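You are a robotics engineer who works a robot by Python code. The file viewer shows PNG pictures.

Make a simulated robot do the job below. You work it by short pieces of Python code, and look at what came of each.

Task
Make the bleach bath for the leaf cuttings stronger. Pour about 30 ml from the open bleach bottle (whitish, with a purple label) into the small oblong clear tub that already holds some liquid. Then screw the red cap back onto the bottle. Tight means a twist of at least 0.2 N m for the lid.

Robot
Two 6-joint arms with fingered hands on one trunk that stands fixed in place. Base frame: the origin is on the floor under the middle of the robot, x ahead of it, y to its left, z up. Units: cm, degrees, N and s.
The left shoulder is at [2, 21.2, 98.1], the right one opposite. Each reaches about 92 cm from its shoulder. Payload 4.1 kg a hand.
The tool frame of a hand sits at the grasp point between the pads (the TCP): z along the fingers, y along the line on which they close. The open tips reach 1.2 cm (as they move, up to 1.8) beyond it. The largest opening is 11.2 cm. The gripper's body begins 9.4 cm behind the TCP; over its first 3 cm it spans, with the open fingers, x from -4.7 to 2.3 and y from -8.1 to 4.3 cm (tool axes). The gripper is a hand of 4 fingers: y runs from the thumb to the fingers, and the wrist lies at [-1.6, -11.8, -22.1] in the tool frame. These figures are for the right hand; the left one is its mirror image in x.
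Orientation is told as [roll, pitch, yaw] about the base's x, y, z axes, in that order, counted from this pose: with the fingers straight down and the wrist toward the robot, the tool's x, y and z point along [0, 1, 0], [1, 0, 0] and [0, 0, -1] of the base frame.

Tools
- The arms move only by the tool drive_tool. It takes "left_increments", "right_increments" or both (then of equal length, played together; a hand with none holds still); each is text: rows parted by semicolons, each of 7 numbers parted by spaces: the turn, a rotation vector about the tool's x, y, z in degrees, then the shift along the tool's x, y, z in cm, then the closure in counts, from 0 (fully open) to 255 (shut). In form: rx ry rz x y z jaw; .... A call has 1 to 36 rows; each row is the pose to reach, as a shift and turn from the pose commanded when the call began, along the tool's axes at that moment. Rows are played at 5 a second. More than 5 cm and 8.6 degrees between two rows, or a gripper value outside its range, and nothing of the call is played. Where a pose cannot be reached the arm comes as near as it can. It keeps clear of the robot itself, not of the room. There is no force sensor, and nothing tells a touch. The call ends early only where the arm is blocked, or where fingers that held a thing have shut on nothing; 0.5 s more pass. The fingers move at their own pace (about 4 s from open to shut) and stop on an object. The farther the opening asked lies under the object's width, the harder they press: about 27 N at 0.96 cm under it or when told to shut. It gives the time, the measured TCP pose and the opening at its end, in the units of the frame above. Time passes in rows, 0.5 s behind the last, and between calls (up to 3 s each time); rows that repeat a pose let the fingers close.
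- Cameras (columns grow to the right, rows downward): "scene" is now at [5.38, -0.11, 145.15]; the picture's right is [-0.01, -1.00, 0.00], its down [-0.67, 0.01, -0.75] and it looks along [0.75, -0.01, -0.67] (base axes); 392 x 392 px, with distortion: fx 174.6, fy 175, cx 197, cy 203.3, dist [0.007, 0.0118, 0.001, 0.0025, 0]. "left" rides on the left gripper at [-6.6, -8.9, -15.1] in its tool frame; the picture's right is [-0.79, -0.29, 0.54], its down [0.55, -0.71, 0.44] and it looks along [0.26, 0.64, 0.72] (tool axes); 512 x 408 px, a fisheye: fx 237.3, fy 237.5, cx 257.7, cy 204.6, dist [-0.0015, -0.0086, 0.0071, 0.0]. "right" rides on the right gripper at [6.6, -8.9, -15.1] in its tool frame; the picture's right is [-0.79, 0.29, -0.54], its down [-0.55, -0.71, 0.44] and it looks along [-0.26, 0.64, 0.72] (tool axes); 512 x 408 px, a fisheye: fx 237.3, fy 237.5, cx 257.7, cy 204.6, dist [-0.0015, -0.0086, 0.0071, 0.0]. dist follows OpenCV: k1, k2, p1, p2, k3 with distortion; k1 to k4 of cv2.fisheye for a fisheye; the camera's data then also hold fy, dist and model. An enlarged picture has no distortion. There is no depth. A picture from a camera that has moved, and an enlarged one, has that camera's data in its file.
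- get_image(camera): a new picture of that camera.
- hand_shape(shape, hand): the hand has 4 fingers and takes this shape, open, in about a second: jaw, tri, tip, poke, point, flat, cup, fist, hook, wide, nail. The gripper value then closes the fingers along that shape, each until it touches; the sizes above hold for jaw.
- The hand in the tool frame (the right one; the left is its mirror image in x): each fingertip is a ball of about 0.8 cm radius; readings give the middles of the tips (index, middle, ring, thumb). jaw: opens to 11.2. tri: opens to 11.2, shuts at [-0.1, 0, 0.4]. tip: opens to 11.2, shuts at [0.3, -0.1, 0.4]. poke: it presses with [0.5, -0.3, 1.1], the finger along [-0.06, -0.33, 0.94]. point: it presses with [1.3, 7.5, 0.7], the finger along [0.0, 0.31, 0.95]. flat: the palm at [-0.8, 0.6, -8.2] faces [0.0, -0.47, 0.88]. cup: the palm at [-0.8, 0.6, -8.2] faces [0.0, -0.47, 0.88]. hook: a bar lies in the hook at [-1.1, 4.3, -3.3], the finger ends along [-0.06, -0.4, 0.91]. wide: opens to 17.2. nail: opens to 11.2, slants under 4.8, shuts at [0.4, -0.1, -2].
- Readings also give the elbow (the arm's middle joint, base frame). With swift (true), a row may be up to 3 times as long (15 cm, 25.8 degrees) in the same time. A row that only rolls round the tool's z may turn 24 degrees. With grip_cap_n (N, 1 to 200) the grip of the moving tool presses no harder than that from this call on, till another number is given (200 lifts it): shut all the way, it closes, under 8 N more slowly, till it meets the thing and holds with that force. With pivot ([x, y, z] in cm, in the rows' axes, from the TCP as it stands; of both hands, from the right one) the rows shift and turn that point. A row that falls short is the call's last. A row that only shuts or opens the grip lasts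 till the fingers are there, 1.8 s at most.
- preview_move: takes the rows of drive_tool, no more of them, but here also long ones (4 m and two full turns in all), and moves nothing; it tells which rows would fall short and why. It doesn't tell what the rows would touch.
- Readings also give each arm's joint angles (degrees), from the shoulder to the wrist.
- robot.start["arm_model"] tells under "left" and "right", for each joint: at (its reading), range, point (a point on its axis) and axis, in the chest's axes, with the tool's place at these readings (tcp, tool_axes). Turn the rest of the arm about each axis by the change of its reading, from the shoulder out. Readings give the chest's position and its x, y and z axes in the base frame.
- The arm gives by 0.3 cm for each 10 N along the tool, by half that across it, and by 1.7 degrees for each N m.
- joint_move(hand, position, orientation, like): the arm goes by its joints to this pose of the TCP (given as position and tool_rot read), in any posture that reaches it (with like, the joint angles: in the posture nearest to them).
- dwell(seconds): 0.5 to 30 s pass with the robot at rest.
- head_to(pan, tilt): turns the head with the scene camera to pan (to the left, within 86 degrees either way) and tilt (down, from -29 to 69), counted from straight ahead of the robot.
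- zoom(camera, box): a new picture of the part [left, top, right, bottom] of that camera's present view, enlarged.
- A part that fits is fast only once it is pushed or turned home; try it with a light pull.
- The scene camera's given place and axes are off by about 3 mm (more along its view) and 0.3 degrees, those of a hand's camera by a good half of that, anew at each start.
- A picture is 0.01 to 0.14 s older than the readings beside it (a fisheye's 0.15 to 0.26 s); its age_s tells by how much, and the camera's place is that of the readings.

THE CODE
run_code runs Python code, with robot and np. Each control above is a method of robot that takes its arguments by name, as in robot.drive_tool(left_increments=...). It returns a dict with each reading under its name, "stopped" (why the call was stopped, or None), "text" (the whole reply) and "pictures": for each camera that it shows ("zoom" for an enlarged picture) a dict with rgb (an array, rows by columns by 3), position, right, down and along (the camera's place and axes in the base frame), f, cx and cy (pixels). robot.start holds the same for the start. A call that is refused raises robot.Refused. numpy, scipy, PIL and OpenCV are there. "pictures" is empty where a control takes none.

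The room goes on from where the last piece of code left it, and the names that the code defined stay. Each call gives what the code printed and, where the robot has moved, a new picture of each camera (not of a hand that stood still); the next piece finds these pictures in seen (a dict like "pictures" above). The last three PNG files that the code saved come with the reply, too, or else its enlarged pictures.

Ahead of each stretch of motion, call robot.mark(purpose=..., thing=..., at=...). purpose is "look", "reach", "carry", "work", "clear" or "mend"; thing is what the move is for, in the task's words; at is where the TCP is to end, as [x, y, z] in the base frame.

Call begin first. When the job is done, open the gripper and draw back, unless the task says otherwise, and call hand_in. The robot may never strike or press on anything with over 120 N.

Request:
begin()

```text
The code runs in /workdir/runs/start0.
time_s: 0.0
left_position: [30.39, 10.61, 126.3]
left_tool_rot: [0.0, 0.0, -6.9]
left_grip_width: 11.15
left_shape: jaw
left_fingertips: [[-1.26, 6.23, 0.42], [1.13, 6.43, 0.42], [3.45, 6.48, -0.03], [0.05, -6.36, 0.19]]
left_joint angles: [-64.9, -4.1, 0.0, 94.5, -39.1, 85.9, 53.1]
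left_elbow: [2.73, 33.37, 133.69]
right_position: [33.45, -20.49, 129.43]
right_tool_rot: [0.0, 0.0, -6.9]
right_grip_width: 11.14
right_shape: jaw
right_fingertips: [[1.15, 6.25, 0.47], [-1.08, 6.41, 0.45], [-3.42, 6.4, -0.02], [-0.05, -6.41, 0.22]]
right_joint angles: [-53.5, -5.0, 0.0, 85.1, -43.1, 92.5, 48.6]
right_elbow: [2.32, -33.65, 133.21]
chest position: [0.05, -0.0, 98.01]
chest axes: [[1.0, 0.0, 0.0], [0.0, 1.0, 0.0], [0.0, 0.0, 1.0]]
head pan, tilt: [-0.8, 41.7]
at 0 s; pictures: scene, right, left
```

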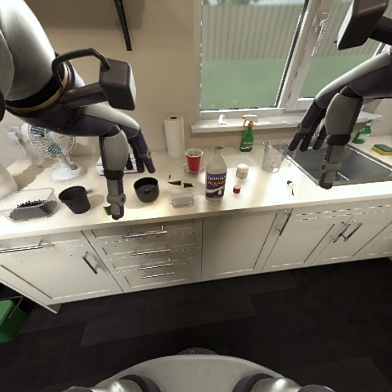

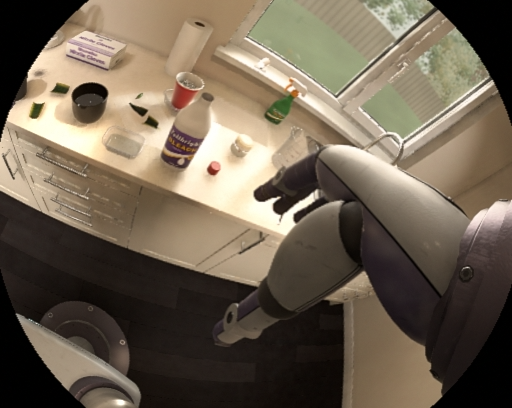

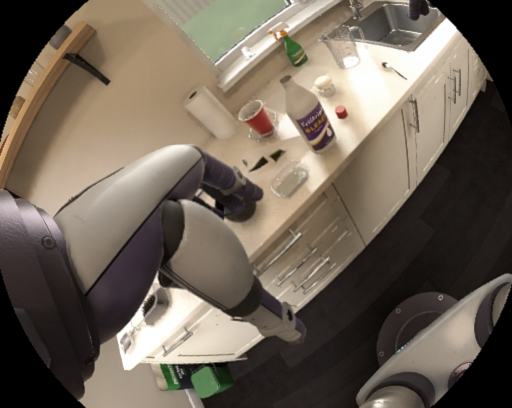

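```python
import json
from PIL import Image
s=robot.start
print(s.keys())
print(s['arm_model'])
for k,v in s['pictures'].items():
    print(k,{a:(b if a!='rgb' else b.shape) for a,b in v.items()})
z1=robot.zoom(camera='scene',box=[160,135,260,235])
print(z1['text'])
print({a:(b if a!='rgb' else b.shape) for a,b in z1['pictures']['zoom'].items()})
z2=robot.zoom(camera='right',box=[95,70,235,190])
z3=robot.zoom(camera='left',box=[255,65,375,205])
```

```text
dict_keys(['stopped', 'text', 'time_s', 'left_position', 'left_tool_rot', 'left_grip_width', 'left_shape', 'left_fingertips', 'left_joint angles', 'left_elbow', 'right_position', 'right_tool_rot', 'right_grip_width', 'right_shape', 'right_fingertips', 'right_joint angles', 'right_elbow', 'chest position', 'chest axes', 'head pan, tilt', 'pictures', 'arm_model'])
{'left': {'at': [-64.91, -4.08, 0.0, 94.49, -39.1, 85.92, 53.07], 'range': [[-129.0, 129.0], [-84.0, 118.0], [0.0, 0.0], [2.0, 147.0], [-164.0, 164.0], [-115.0, 115.0], [-172.0, 172.0]], 'point': [[2.0, 15.66, -15.14], [2.0, 21.19, 0.0], [1.66, 25.69, 10.22], [2.41, 33.18, 35.42], [6.23, 26.74, 41.57], [18.74, 13.72, 50.39], [22.92, 13.22, 44.79]], 'axis': [[0.0, 0.3429, 0.9394], [0.9056, 0.3984, -0.1454], [0.0, 0.0, 0.0], [0.9056, 0.3984, -0.1454], [-0.4241, 0.8531, -0.3039], [0.7047, 0.5216, 0.481], [-0.5976, 0.0709, 0.7986]], 'slides': [False, False, False, False, False, False, False], 'tcp': [30.28, 10.69, 28.25], 'tool_axes': [[0.1177, 0.993, 0.0], [0.9931, -0.1177, 0.0], [0.0, 0.0, -1.0]]}, 'right': {'at': [-53.49, -5.03, 0.0, 85.11, -43.12, 92.53, 48.56], 'range': [[-129.0, 129.0], [-84.0, 118.0], [0.0, 0.0], [2.0, 147.0], [-164.0, 164.0], [-115.0, 115.0], [-172.0, 172.0]], 'point': [[2.0, -15.66, -15.14], [2.0, -21.19, 0.0], [1.42, -25.75, 10.18], [2.21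, -33.75, 35.23], [7.11, -29.29, 42.31], [21.53, -20.77, 53.41], [25.71, -21.27, 47.82]], 'axis': [[0.0, 0.3429, -0.9394], [-0.8038, 0.5589, 0.204], [0.0, 0.0, 0.0], [-0.8038, 0.5589, 0.204], [0.5861, 0.6847, 0.4333], [-0.5167, 0.7277, -0.4511], [0.5977, -0.0707, -0.7986]], 'slides': [False, False, False, False, False, False, False], 'tcp': [33.46, -20.52, 31.27], 'tool_axes': [[0.1177, 0.9931, 0.0001], [0.9931, -0.1177, 0.0], [0.0, 0.0001, -1.0]]}}
scene {'position': array([ 5.3800e+00, -1.1000e-01,  1.4515e+02]), 'right': array([-0.0134, -0.9999,  0.    ]), 'down': array([-0.6652,  0.0089, -0.7466]), 'along': array([ 0.7466, -0.01  , -0.6652]), 'f': 174.6, 'cx': 197.0, 'cy': 203.3, 'fy': 175.0, 'dist': array([0.007 , 0.0118, 0.001 , 0.0025, 0.    ]), 'model': 'radial', 'age_s': 0.037, 'rgb': (392, 392, 3)}
right {'position': array([ 25.4 , -12.95, 144.51]), 'right': array([ 0.1936, -0.8205,  0.5379]), 'down': array([-0.7699, -0.467 , -0.4351]), 'along': array([ 0.6081, -0.3298, -0.7221]), 'f': 237.3, 'cx': 257.7, 'cy': 204.6, 'fy': 237.5, 'dist': array([-0.0015, -0.0086,  0.0071,  0.    ]), 'model': 'fisheye', 'age_s': 0.24, 'rgb': (408, 512, 3)}
left {'position': array([ 20.55,   5.11, 141.42]), 'right': array([-0.3781, -0.7537, -0.5377]), 'down': array([-0.6411,  0.6321, -0.4353]), 'along': array([ 0.6679,  0.1802, -0.7221]), 'f': 237.3, 'cx': 257.7, 'cy': 204.6, 'fy': 237.5, 'dist': array([-0.0015, -0.0086,  0.0071,  0.    ]), 'model': 'fisheye', 'age_s': 0.242, 'rgb': (408, 512, 3)}
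3.93 times; it has an f, cx and cy of its own
{'position': array([ 5.3800e+00, -1.1000e-01,  1.4515e+02]), 'right': array([-0.0134, -0.9999,  0.    ]), 'down': array([-0.6652,  0.0089, -0.7466]), 'along': array([ 0.7466, -0.01  , -0.6652]), 'f': 685.9, 'cx': 145.5, 'cy': 267.7, 'age_s': 0.037, 'rgb': (392, 392, 3)}
at 0 s; pictures: 002_zoom.png, 003_zoom.png, 004_zoom.png
```

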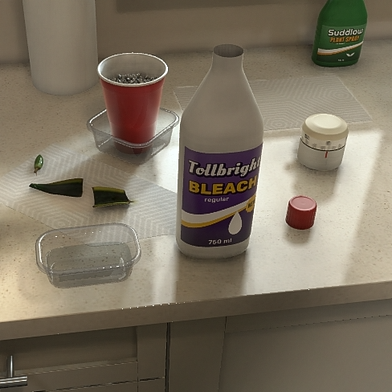

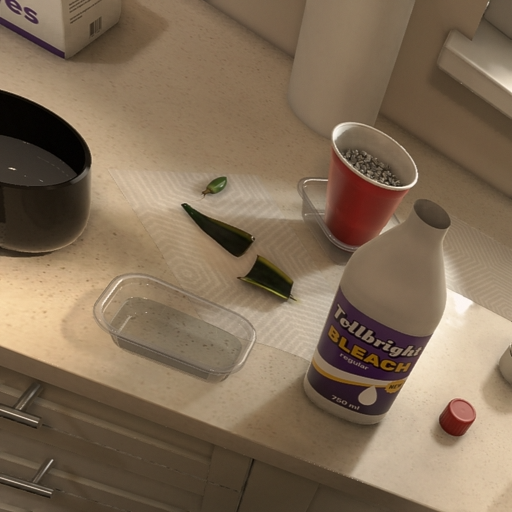

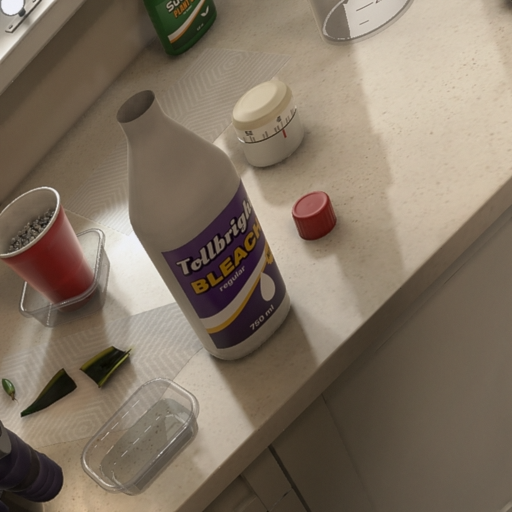

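```python
import cv2
def Z(cam,box):
    return robot.zoom(camera=cam,box=box)['pictures']['zoom']
def save(p,name,scale=2,grid=True,marks=None):
    im=p['rgb'] if isinstance(p,dict) else p
    im=cv2.resize(np.ascontiguousarray(im),None,fx=scale,fy=scale,interpolation=cv2.INTER_CUBIC)
    if grid:
        H,W=im.shape[:2]
        for x in range(0,int(W/scale),50):
            X=int((x+.5)*scale-.5);cv2.line(im,(X,0),(X,8),(255,255,0),1);cv2.putText(im,str(x),(X+2,20),0,0.4,(255,255,0),1)
        for y in range(0,int(H/scale),50):
            Y=int((y+.5)*scale-.5);cv2.line(im,(0,Y),(8,Y),(255,255,0),1);cv2.putText(im,str(y),(10,Y+4),0,0.4,(255,255,0),1)
    if marks is not None:
        for m in marks:
            cv2.circle(im,(int(round((m[0]+.5)*scale-.5)),int(round((m[1]+.5)*scale-.5))),1,(0,255,255),-1)
    Image.fromarray(im).save(name)
def ray(p,u,v):
    if 'model' in p:
        K=np.array([[p['f'],0,p['cx']],[0,p['fy'],p['cy']],[0,0,1]])
        pt=np.array([[[u,v]]],float)
        if p['model']=='fisheye': x,y=cv2.fisheye.undistortPoints(pt,K,np.array(p['dist'],float))[0,0]
        else: x,y=cv2.undistortPoints(pt,K,np.array(p['dist'],float))[0,0]
    else: x=(u-p['cx'])/p['f'];y=(v-p['cy'])/p['f']
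    d=x*p['right']+y*p['down']+p['along']
    return np.array(p['position']),d/np.linalg.norm(d)
def proj(p,P):
    P=np.atleast_2d(np.array(P,float))-p['position']
    c=np.stack([P@p['right'],P@p['down'],P@p['along']],1)
    if 'model' in p:
        K=np.array([[p['f'],0,p['cx']],[0,p['fy'],p['cy']],[0,0,1]])
        if p['model']=='fisheye': return cv2.fisheye.projectPoints(c[:,None,:],np.zeros(3),np.zeros(3),K,np.array(p['dist'],float))[0][:,0]
        return cv2.projectPoints(c,np.zeros(3),np.zeros(3),K,np.array(p['dist'],float))[0][:,0]
    return np.stack([c[:,0]/c[:,2]*p['f']+p['cx'],c[:,1]/c[:,2]*p['f']+p['cy']],1)
def tri(obs):
    A=np.zeros((3,3));b=np.zeros(3);R=[]
    for p,u,v in obs:
        o,d=ray(p,u,v);M=np.eye(3)-np.outer(d,d);A+=M;b+=M@o;R.append((o,M))
    P=np.linalg.solve(A,b)
    return P.round(2),[round(float(np.linalg.norm(M@(P-o))),2) for o,M in R]
def onz(p,u,v,z):
    o,d=ray(p,u,v);return o+d*(z-o[2])/d[2]
A1,A2,A3=[z['pictures']['zoom'] for z in (z1,z2,z3)]
print('mouth',tri([(A1,228,50),(A2,432,214),(A3,136,106)]))
print('cap',tri([(A1,302,204),(A2,459.5,412),(A3,311,204.5)]))
S_tub=Z('scene',[150,165,215,230]);R_tub=Z('right',[85,110,165,174]);L_tub=Z('left',[250,148,330,212])
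save(S_tub,'a.png');save(R_tub,'b.png');save(L_tub,'c.png')
print(S_tub['f'],R_tub['f'],R_tub['rgb'].shape)
```

```text
mouth (array([ 67.48,  -8.74, 116.64]), [0.64, 0.21, 0.53])
cap (array([ 70.42, -19.34,  96.41]), [0.52, 0.24, 0.48])
1051.6 934.0 (512, 512, 3)
at 0 s; pictures: a.png, b.png, c.png
```

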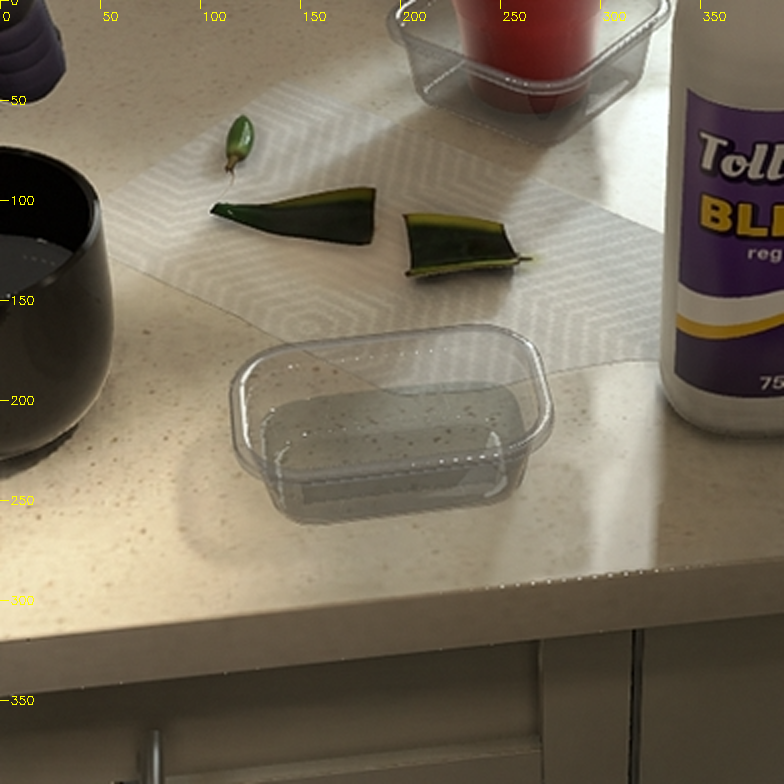

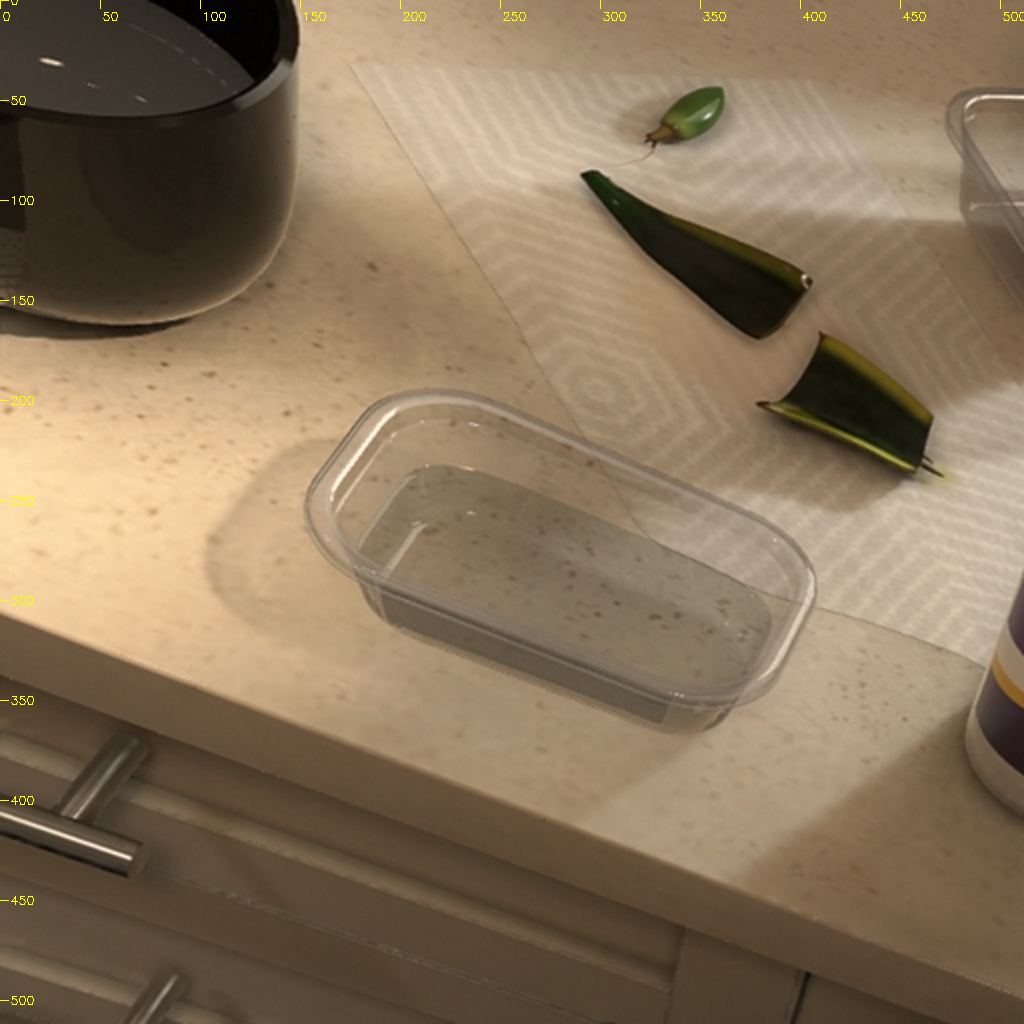

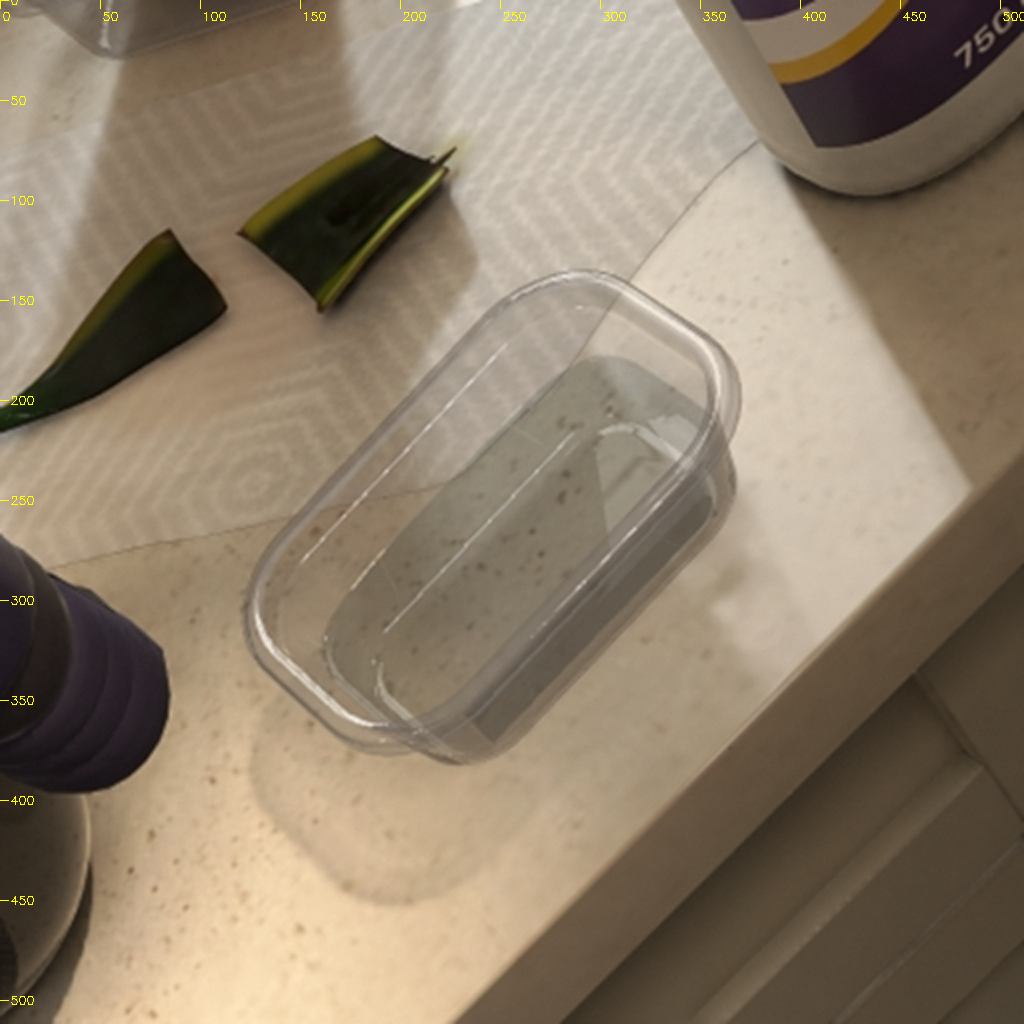

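```python
S_b=Z('scene',[182,140,247,205]);R_b=Z('right',[150,88,236,174]);L_b=Z('left',[270,70,356,156])
save(S_b,'a.png',2.5);save(R_b,'b.png');save(L_b,'c.png')
h=lambda x:(x+.5)/2-.5
for a,b,c in [((403,214),(821,333),(237,233)),((405,275),(757,404),(320,312)),((532,259),(943,476),(456,148))]:
    o=[(S_tub,h(a[0]),h(a[1])),(R_tub,h(b[0]),h(b[1])),(L_tub,h(c[0]),h(c[1]))]
    print(tri(o),tri(o[:2]),tri(o[1:]),tri(o[::2]))
```

```text
(array([76.88,  5.75, 94.45]), [0.62, 0.37, 0.5]) (array([76.04,  5.4 , 95.41]), [0.41, 0.41]) (array([78.53,  6.08, 92.54]), [0.01, 0.01]) (array([71.45,  5.63, 98.76]), [0.39, 0.39])
(array([72.26,  5.44, 94.83]), [0.56, 0.33, 0.47]) (array([71.62,  5.14, 95.65]), [0.37, 0.37]) (array([73.65,  5.73, 93.07]), [0.02, 0.02]) (array([67.68,  5.35, 98.71]), [0.35, 0.35])
(array([74.84,  0.45, 93.66]), [0.57, 0.31, 0.5]) (array([74.  ,  0.18, 94.66]), [0.35, 0.35]) (array([76.35,  0.6 , 91.81]), [0.05, 0.05]) (array([70.61,  0.73, 97.17]), [0.41, 0.41])
at 0 s; pictures: a.png, b.png, c.png
```

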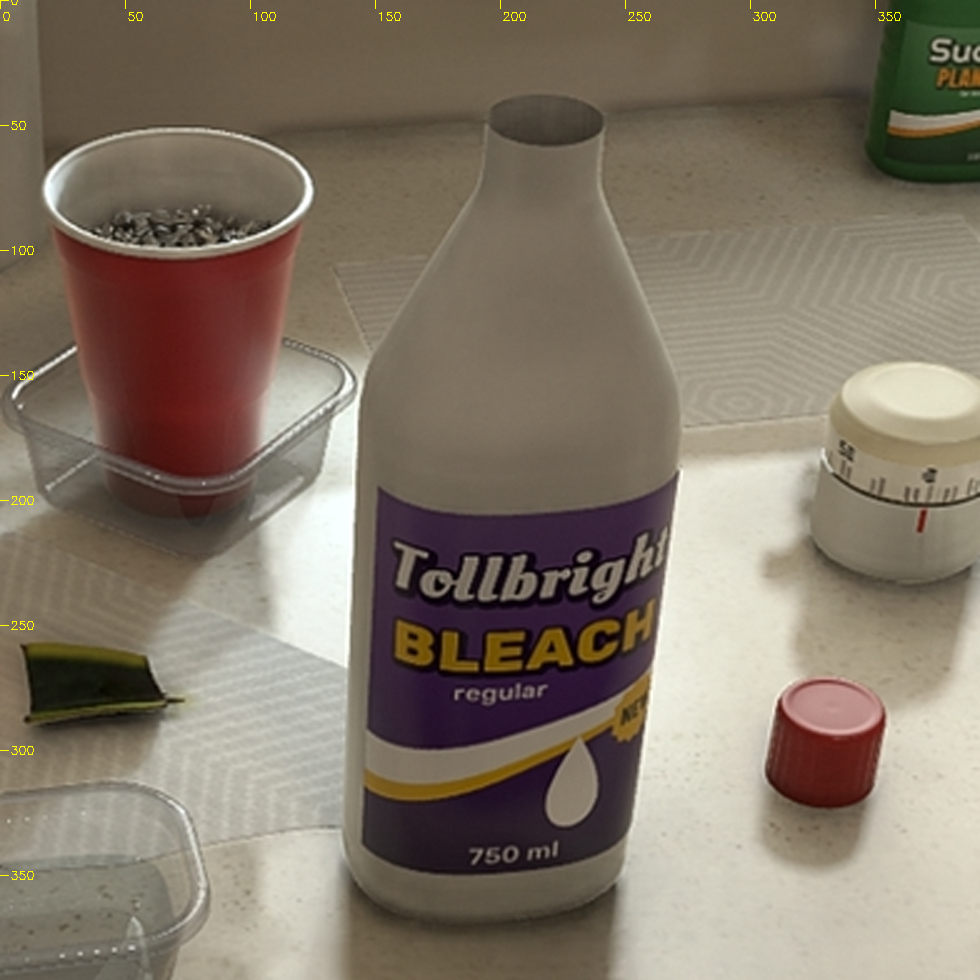

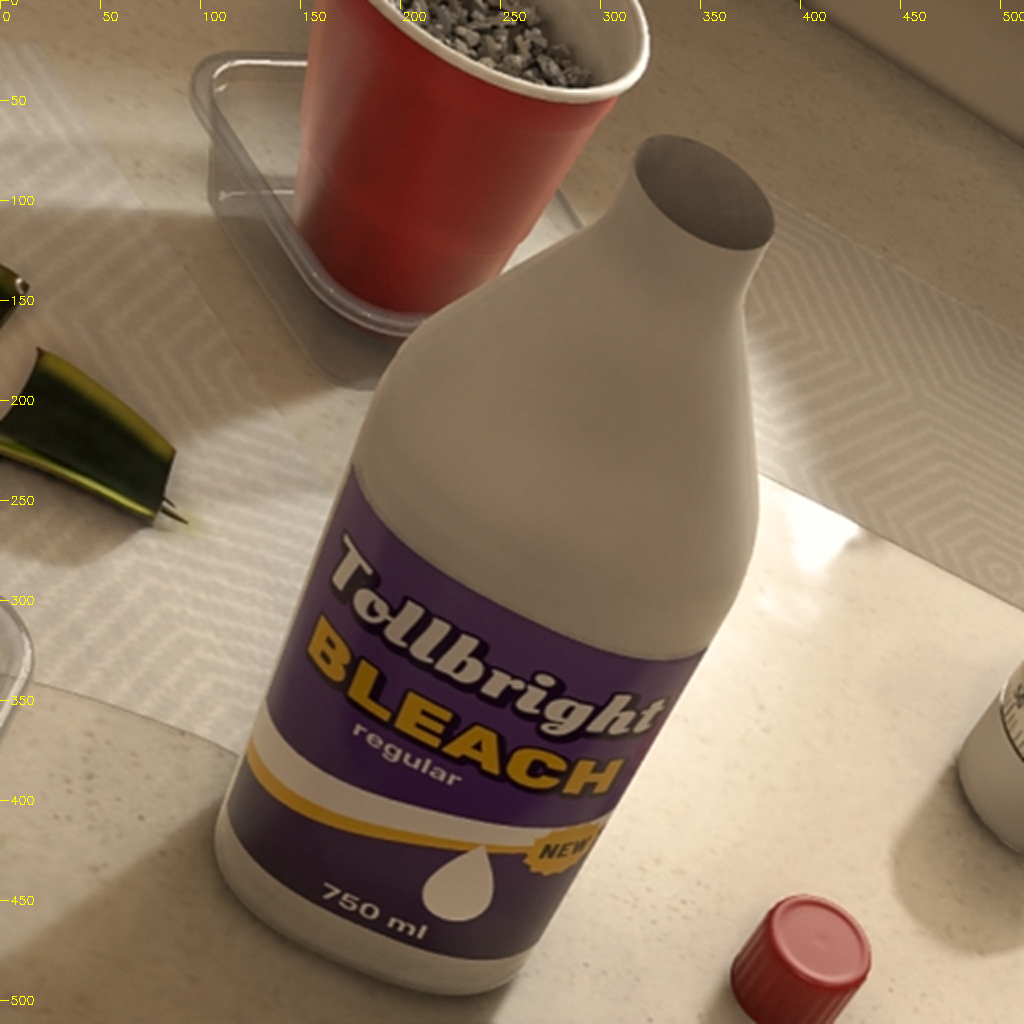

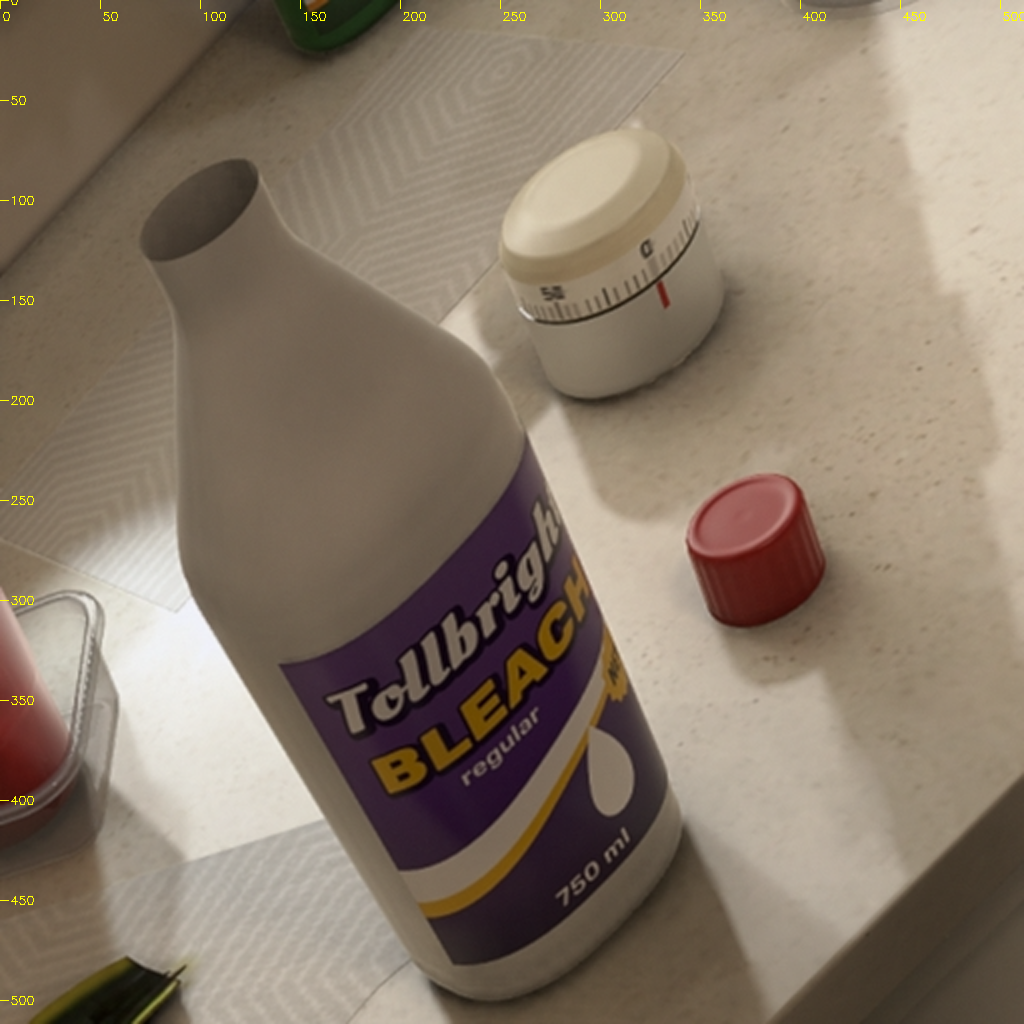

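```python
import time
from scipy.spatial.transform import Rotation as Rot, Slerp
from scipy.optimize import least_squares
def camR(p): 
    M=np.stack([p['right'],p['down'],p['along']],1);U,_,Vt=np.linalg.svd(M);return U@Vt
base0=robot.start['pictures']
def Zat(cam,base,P,half):
    u,v=proj(base,P)[0];H,W=base['rgb'].shape[:2]
    if not(0<u<W and 0<v<H): return None
    u=int(np.clip(u,half,W-half));v=int(np.clip(v,half,H-half))
    z=dict(Z(cam,[u-half,v-half,u+half,v+half]));z['cam']=cam;z['Rc']=camR(base);return z
for z in (A1,S_tub,S_b): z['cam']='scene';z['Rc']=camR(base0['scene'])
for z in (A2,R_tub,R_b): z['cam']='right';z['Rc']=camR(base0['right'])
for z in (A3,L_tub,L_b): z['cam']='left';z['Rc']=camR(base0['left'])
def warp(p,C,e1,e2,half,res):
    n=int(2*half*res);a=(np.arange(n)-n/2)/res
    G=np.array(C)[None,None]+a[None,:,None]*np.array(e1)+a[:,None,None]*np.array(e2)
    uv=proj(p,G.reshape(-1,3)).reshape(n,n,2).astype(np.float32)
    im=cv2.remap(p['rgb'],uv[...,0],uv[...,1],cv2.INTER_CUBIC)
    H,W=p['rgb'].shape[:2]
    m=((uv[...,0]>3)&(uv[...,0]<W-4)&(uv[...,1]>3)&(uv[...,1]<H-4)).astype(np.uint8)
    return im,m,(lambda x,y:np.array(C)+(x-n/2)/res*np.array(e1)+(y-n/2)/res*np.array(e2))
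def hp(im):
    g=np.log(cv2.cvtColor(im,cv2.COLOR_RGB2GRAY).astype(np.float32)+20)
    return cv2.GaussianBlur(g,(0,0),1.2)-cv2.GaussianBlur(g,(0,0),5)
def match(pa,pb,C,e1,e2,half=12,res=14,w=16,sr=30,thr=0.75,maxn=60):
    ia,ma,f=warp(pa,C,e1,e2,half,res);ib,mb,_=warp(pb,C,e1,e2,half,res)
    ga,gb=hp(ia),hp(ib);n=ga.shape[0]
    m=cv2.erode(ma&mb,np.ones((2*w+15,2*w+15),np.uint8));m[:w+sr]=0;m[-w-sr-1:]=0;m[:,:w+sr]=0;m[:,-w-sr-1:]=0
    pts=cv2.goodFeaturesToTrack(ga,maxn,0.0005,w+4,mask=m,blockSize=11)
    out=[]
    if pts is None: return out
    for x,y in pts[:,0].astype(int):
        r=cv2.matchTemplate(gb[y-w-sr:y+w+sr+1,x-w-sr:x+w+sr+1],ga[y-w:y+w+1,x-w:x+w+1],cv2.TM_CCOEFF_NORMED)
        _,mx,_,(i,j)=cv2.minMaxLoc(r)
        if mx<thr or i in(0,2*sr) or j in (0,2*sr): continue
        g=np.array([r[j,i+1]-r[j,i-1],r[j+1,i]-r[j-1,i]])/2
        hxy=(r[j+1,i+1]+r[j-1,i-1]-r[j+1,i-1]-r[j-1,i+1])/4
        Hh=np.array([[r[j,i+1]+r[j,i-1]-2*mx,hxy],[hxy,r[j+1,i]+r[j-1,i]-2*mx]])
        if np.linalg.eigvalsh(Hh).max()>-0.025: continue
        d=-np.linalg.solve(Hh,g)
        out.append((f(x,y),f(x+i-sr+d[0],y+j-sr+d[1]),mx))
    return out
def obs(p,P):
    d=P-p['position'];return dict(cam=p['cam'],Rc=p['Rc'],o=np.array(p['position']),d=d/np.linalg.norm(d))
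t0=time.time()
tiles0={}
for C in [(70,5,91.5),(75,-20,91.5),(72,-42,91.5),(68,30,91.5),(92,-22,91.5),(92,15,91.5),(65,55,91.5)]:
    tiles0[C]={c:Zat(c,base0[c],C,33 if c=='scene' else 44) for c in base0}
M0=[]
for C,t in tiles0.items():
    for a,b in [('right','left'),('right','scene'),('left','scene')]:
        if t[a] is None or t[b] is None: continue
        mm=match(t[a],t[b],C,(0,-1,0),(-1,0,0),half=16,sr=40)
        if mm: print(C,a,b,len(mm),np.median([m[1]-m[0] for m in mm],0).round(2))
        M0+=[(obs(t[a],m[0]),obs(t[b],m[1])) for m in mm]
print(time.time()-t0,len(M0))
t=tiles0[(70,5,91.5)]
Image.fromarray(np.hstack([warp(t[c],(70,5,91.5),(0,-1,0),(-1,0,0),16,14)[0] for c in t])).save('a.png')
```

```text
(70, 5, 91.5) right left 16 [ 0.07 -0.11  0.  ]
(70, 5, 91.5) right scene 12 [ 1.98 -0.06  0.  ]
(70, 5, 91.5) left scene 15 [2.21 0.03 0.  ]
(75, -20, 91.5) right left 14 [-0.28  0.12  0.  ]
(75, -20, 91.5) right scene 10 [ 1.62 -0.69  0.  ]
(75, -20, 91.5) left scene 8 [ 2.61 -0.45  0.  ]
(72, -42, 91.5) right left 4 [-0.35  0.12  0.  ]
(72, -42, 91.5) right scene 3 [ 1.36 -0.85  0.  ]
(72, -42, 91.5) left scene 31 [ 1.82 -1.28  0.  ]
(68, 30, 91.5) right left 2 [ 0.11 -0.09  0.  ]
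(68, 30, 91.5) right scene 7 [1.82 0.32 0.  ]
(68, 30, 91.5) left scene 2 [1.57 0.28 0.  ]
(92, -22, 91.5) right left 16 [-0.37 -0.18  0.  ]
(92, -22, 91.5) right scene 8 [ 2.71 -1.4   0.  ]
(92, -22, 91.5) left scene 3 [ 2.43 -0.91  0.  ]
(92, 15, 91.5) right left 24 [ 0.05 -0.21  0.  ]
(92, 15, 91.5) right scene 22 [ 2.51 -0.11  0.  ]
(92, 15, 91.5) left scene 14 [2.52 0.08 0.  ]
(65, 55, 91.5) right scene 14 [2.32 0.67 0.  ]
(65, 55, 91.5) left scene 14 [1.49 0.91 0.  ]
13.82241153717041 239
at 0 s; pictures: a.png
```

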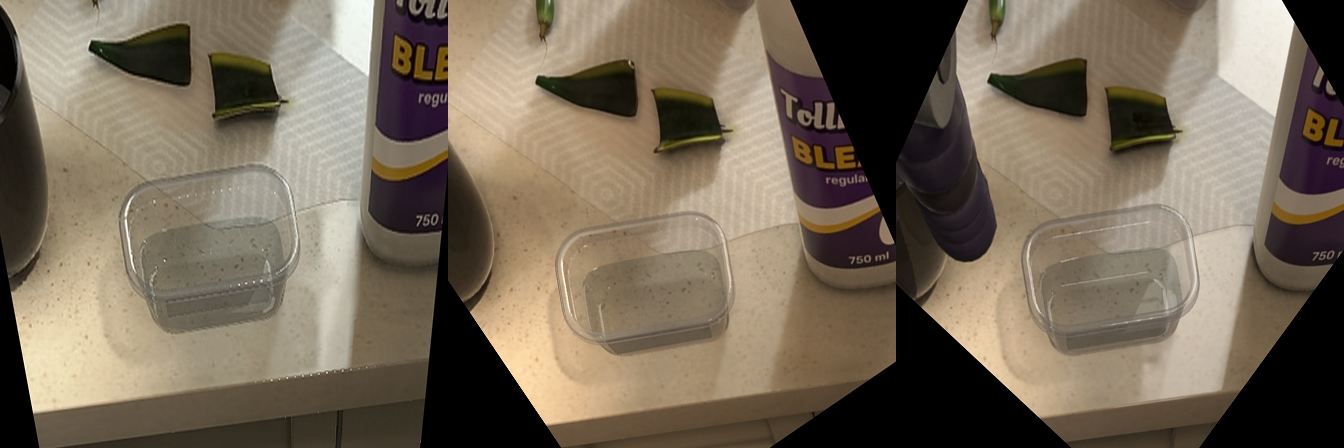

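```python
CAMS=['scene','left','right']
SIG={'scene':np.r_[[np.radians(.3)]*3,.3,.3,.6],'left':np.r_[[np.radians(.18)]*3,.18,.18,.3],'right':np.r_[[np.radians(.18)]*3,.18,.18,.3]}
def pack(O): return (np.array([CAMS.index(o['cam']) for o in O]),np.array([o['Rc'] for o in O]),np.array([o['o'] for o in O]),np.array([o['d'] for o in O]))
def corr(x,pk):
    ci,Rc,o,d=pk;X=x[:18].reshape(3,6)[ci]
    w=np.einsum('nij,nj->ni',Rc,X[:,:3]);t=np.einsum('nij,nj->ni',Rc,X[:,3:])
    return o+t,Rot.from_rotvec(w).apply(d)
def BA(Mplane,Mfree=(),x0=None,sig=0.0006):
    pa,pb=pack([m[0] for m in Mplane]),pack([m[1] for m in Mplane])
    if len(Mfree): fa,fb=pack([m[0] for m in Mfree]),pack([m[1] for m in Mfree])
    sg=np.concatenate([SIG[c] for c in CAMS])
    def raw(x):
        oa,da=corr(x,pa);ob,db=corr(x,pb)
        P=oa+da*((x[18]-oa[:,2])/da[:,2])[:,None];e=P-ob;e/=np.linalg.norm(e,axis=1)[:,None]
        r=[(e-db)/sig]
        if len(Mfree):
            oa,da=corr(x,fa);ob,db=corr(x,fb);n=np.cross(ob-oa,da);n/=np.linalg.norm(n,axis=1)[:,None]
            r.append(n*(np.sum(n*db,1)/sig)[:,None])
        return np.vstack(r)
    x=np.r_[np.zeros(18),91.5] if x0 is None else x0.copy()
    for c in (30,10,5,3,2,1.5,1.5,1.5):
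        w=1/(1+np.sum(raw(x)**2,1)/c**2)
        s=least_squares(lambda x:np.r_[(raw(x)*w[:,None]).ravel()*0.6,x[:18]/sg],x,x_scale=np.r_[sg,1]);x=s.x
    e=np.linalg.norm(raw(x),axis=1);cov=np.linalg.inv(s.jac.T@s.jac)
    print('inl',(e<2).sum(),len(e),'med',np.median(e).round(2),'z',x[18].round(2),'+-',np.sqrt(cov[18,18]).round(2))
    for i,c in enumerate(CAMS): print(c,np.degrees(x[6*i:6*i+3]).round(2),x[6*i+3:6*i+6].round(2))
    return x
X=BA(M0)
def C_(p):
    i=CAMS.index(p['cam']);q=dict(p);w=Rot.from_rotvec(p['Rc']@X[6*i:6*i+3])
    q['position']=p['position']+p['Rc']@X[6*i+3:6*i+6]
    for k in('right','down','along'): q[k]=w.apply(np.array(p[k]))
    return q
h25=lambda x:(x+.5)/2.5-.5
def T3(a,b,c):
    o=[]
    if a:o.append((C_(S_b),h25(a[0]),h25(a[1])))
    if b:o.append((C_(R_b),h(b[0]),h(b[1])))
    if c:o.append((C_(L_b),h(c[0]),h(c[1])))
    return tri(o)
print('mouth',T3((546,120),(704,192),(199,210)))
print('captop',T3((831,709),(822,941),(744,515)))
print('drop tip',T3((581,738),(485,846),(591,726)))
print('label TL',T3((378,487),(354,466),(279,663)))
print('label BL',T3((362,845),None,(454,964)))
```

```text
inl 178 239 med 0.61 z 90.95 +- 0.73
scene [-0.56 -0.26 -0.23] [0.3  0.25 0.22]
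left [-0.01  0.04 -0.19] [-0.13 -0.05 -0.15]
right [-0.05  0.22  0.22] [-0.07 -0.    0.06]
mouth (array([ 69.1 ,  -8.94, 115.49]), [0.02, 0.02, 0.02])
captop (array([ 73.44, -20.39,  93.59]), [0.05, 0.04, 0.04])
drop tip (array([ 66.1 , -11.09,  98.07]), [0.02, 0.04, 0.03])
label TL (array([ 67.09,  -4.98, 105.93]), [0.01, 0.02, 0.01])
label BL (array([67.24, -4.98, 93.11]), [0.0, 0.0])
at 0 s; pictures: none, as the robot has not moved
```

```python
zc=X[18]
def ortho(ps,C,half,res,name,curves=()):
    ims=[]
    for p in ps:
        im=warp(C_(p),C,(0,-1,0),(-1,0,0),half,res)[0].copy();n=im.shape[0]
        for k in range(-int(half),int(half)+1):
            for j in range(-int(half),int(half)+1):
                cv2.circle(im,(int(n/2+k*res),int(n/2+j*res)),2 if k==j==0 else 0,(255,255,0),-1)
        for cu in curves:
            for P in cu: cv2.circle(im,(int(round(n/2-(P[1]-C[1])*res)),int(round(n/2-(P[0]-C[0])*res))),1,(0,255,255),-1)
        ims.append(im)
    Image.fromarray(np.hstack(ims)).save(name)
lab=[onz(C_(S_b),h25(u),h25(v),105.93) for u,v in [(378,487),(410,502),(450,511),(490,514),(540,512),(590,505),(640,491),(670,477)]]
lab+=[onz(C_(R_b),h(u),h(v),105.93) for u,v in [(354,466),(375,505),(420,548),(480,591),(550,632),(620,656),(670,659),(705,650)]]
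lab+=[onz(C_(L_b),h(u),h(v),105.93) for u,v in [(279,663),(330,651),(380,620),(440,570),(490,515),(520,465)]]
lab=np.array(lab);print(lab.round(2))
sil=[(S_b,h25(353),h25(600)),(S_b,h25(660),h25(600)),(R_b,h(305),h(600)),(R_b,h(648),h(750)),(L_b,h(290),h(760)),(L_b,h(597),h(600))]
def se(q,t):
    cx,cy,a,b,ang,n=q;c,s_=np.cos(t),np.sin(t)
    u=b*np.sign(c)*abs(c)**(2/n);v=a*np.sign(s_)*abs(s_)**(2/n)
    return np.stack([cx+u*np.cos(ang)-v*np.sin(ang),cy+u*np.sin(ang)+v*np.cos(ang)],1)
tt=np.linspace(0,2*np.pi,1441)
def res_(q):
    cu=se(q,tt);r=[]
    for P in lab:
        d=P[:2]-q[:2];u=d@[np.cos(q[4]),np.sin(q[4])];v=d@[-np.sin(q[4]),np.cos(q[4])]
        r.append(((abs(u/q[3])**q[5]+abs(v/q[2])**q[5])**(1/q[5])-1)*3.5-0.03)
    for p,u,v in sil:
        o,d=ray(C_(p),u,v);n=np.array([-d[1],d[0]]);n/=np.linalg.norm(n);k=(cu-o[:2])@n
        r.append(2*(k.max() if abs(k.max())<abs(k.min()) else k.min()))
    return np.r_[r,(q[0]-69.1)*3,(q[1]+8.94)*3]
sB=least_squares(res_,[69.1,-8.94,4.3,3.3,0.2,2.4]);print(sB.x,np.degrees(sB.x[4]),sB.fun.round(2))
ortho([S_b,R_b,L_b],(69.1,-8.94,105.93),6,40,'a.png',[se(sB.x,tt[::20])])
ortho([S_tub,R_tub,L_tub],(65,5.5,95),7,36,'b.png')
ortho([S_tub,R_tub,L_tub],(65,5.5,92.5),7,36,'c.png')
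```

```text
[[ 67.1   -4.97 105.93]
 [ 66.35  -5.8  105.93]
 [ 65.9   -6.85 105.93]
 [ 65.74  -7.91 105.93]
 [ 65.83  -9.27 105.93]
 [ 66.16 -10.65 105.93]
 [ 66.85 -12.09 105.93]
 [ 67.55 -13.   105.93]
 [ 67.06  -4.99 105.93]
 [ 66.35  -5.8  105.93]
 [ 65.93  -7.04 105.93]
 [ 65.76  -8.55 105.93]
 [ 65.81 -10.23 105.93]
 [ 66.35 -11.76 105.93]
 [ 67.15 -12.74 105.93]
 [ 68.06 -13.32 105.93]
 [ 67.11  -4.98 105.93]
 [ 66.1   -5.99 105.93]
 [ 65.7   -7.32 105.93]
 [ 65.61  -9.14 105.93]
 [ 65.94 -10.91 105.93]
 [ 66.64 -12.32 105.93]]
[69.12861316 -8.96068443  4.37407907  3.32339277  0.10297841  2.61178337] 5.900228405510771 [ 0.02 -0.06 -0.06 -0.03 -0.04 -0.17 -0.23 -0.06  0.02 -0.06 -0.13 -0.03
  0.1   0.02 -0.05  0.02  0.01  0.04  0.05  0.17  0.12  0.04 -0.02  0.04
  0.23 -0.04 -0.19  0.12  0.09 -0.06]
at 0 s; pictures: a.png, b.png, c.png
```

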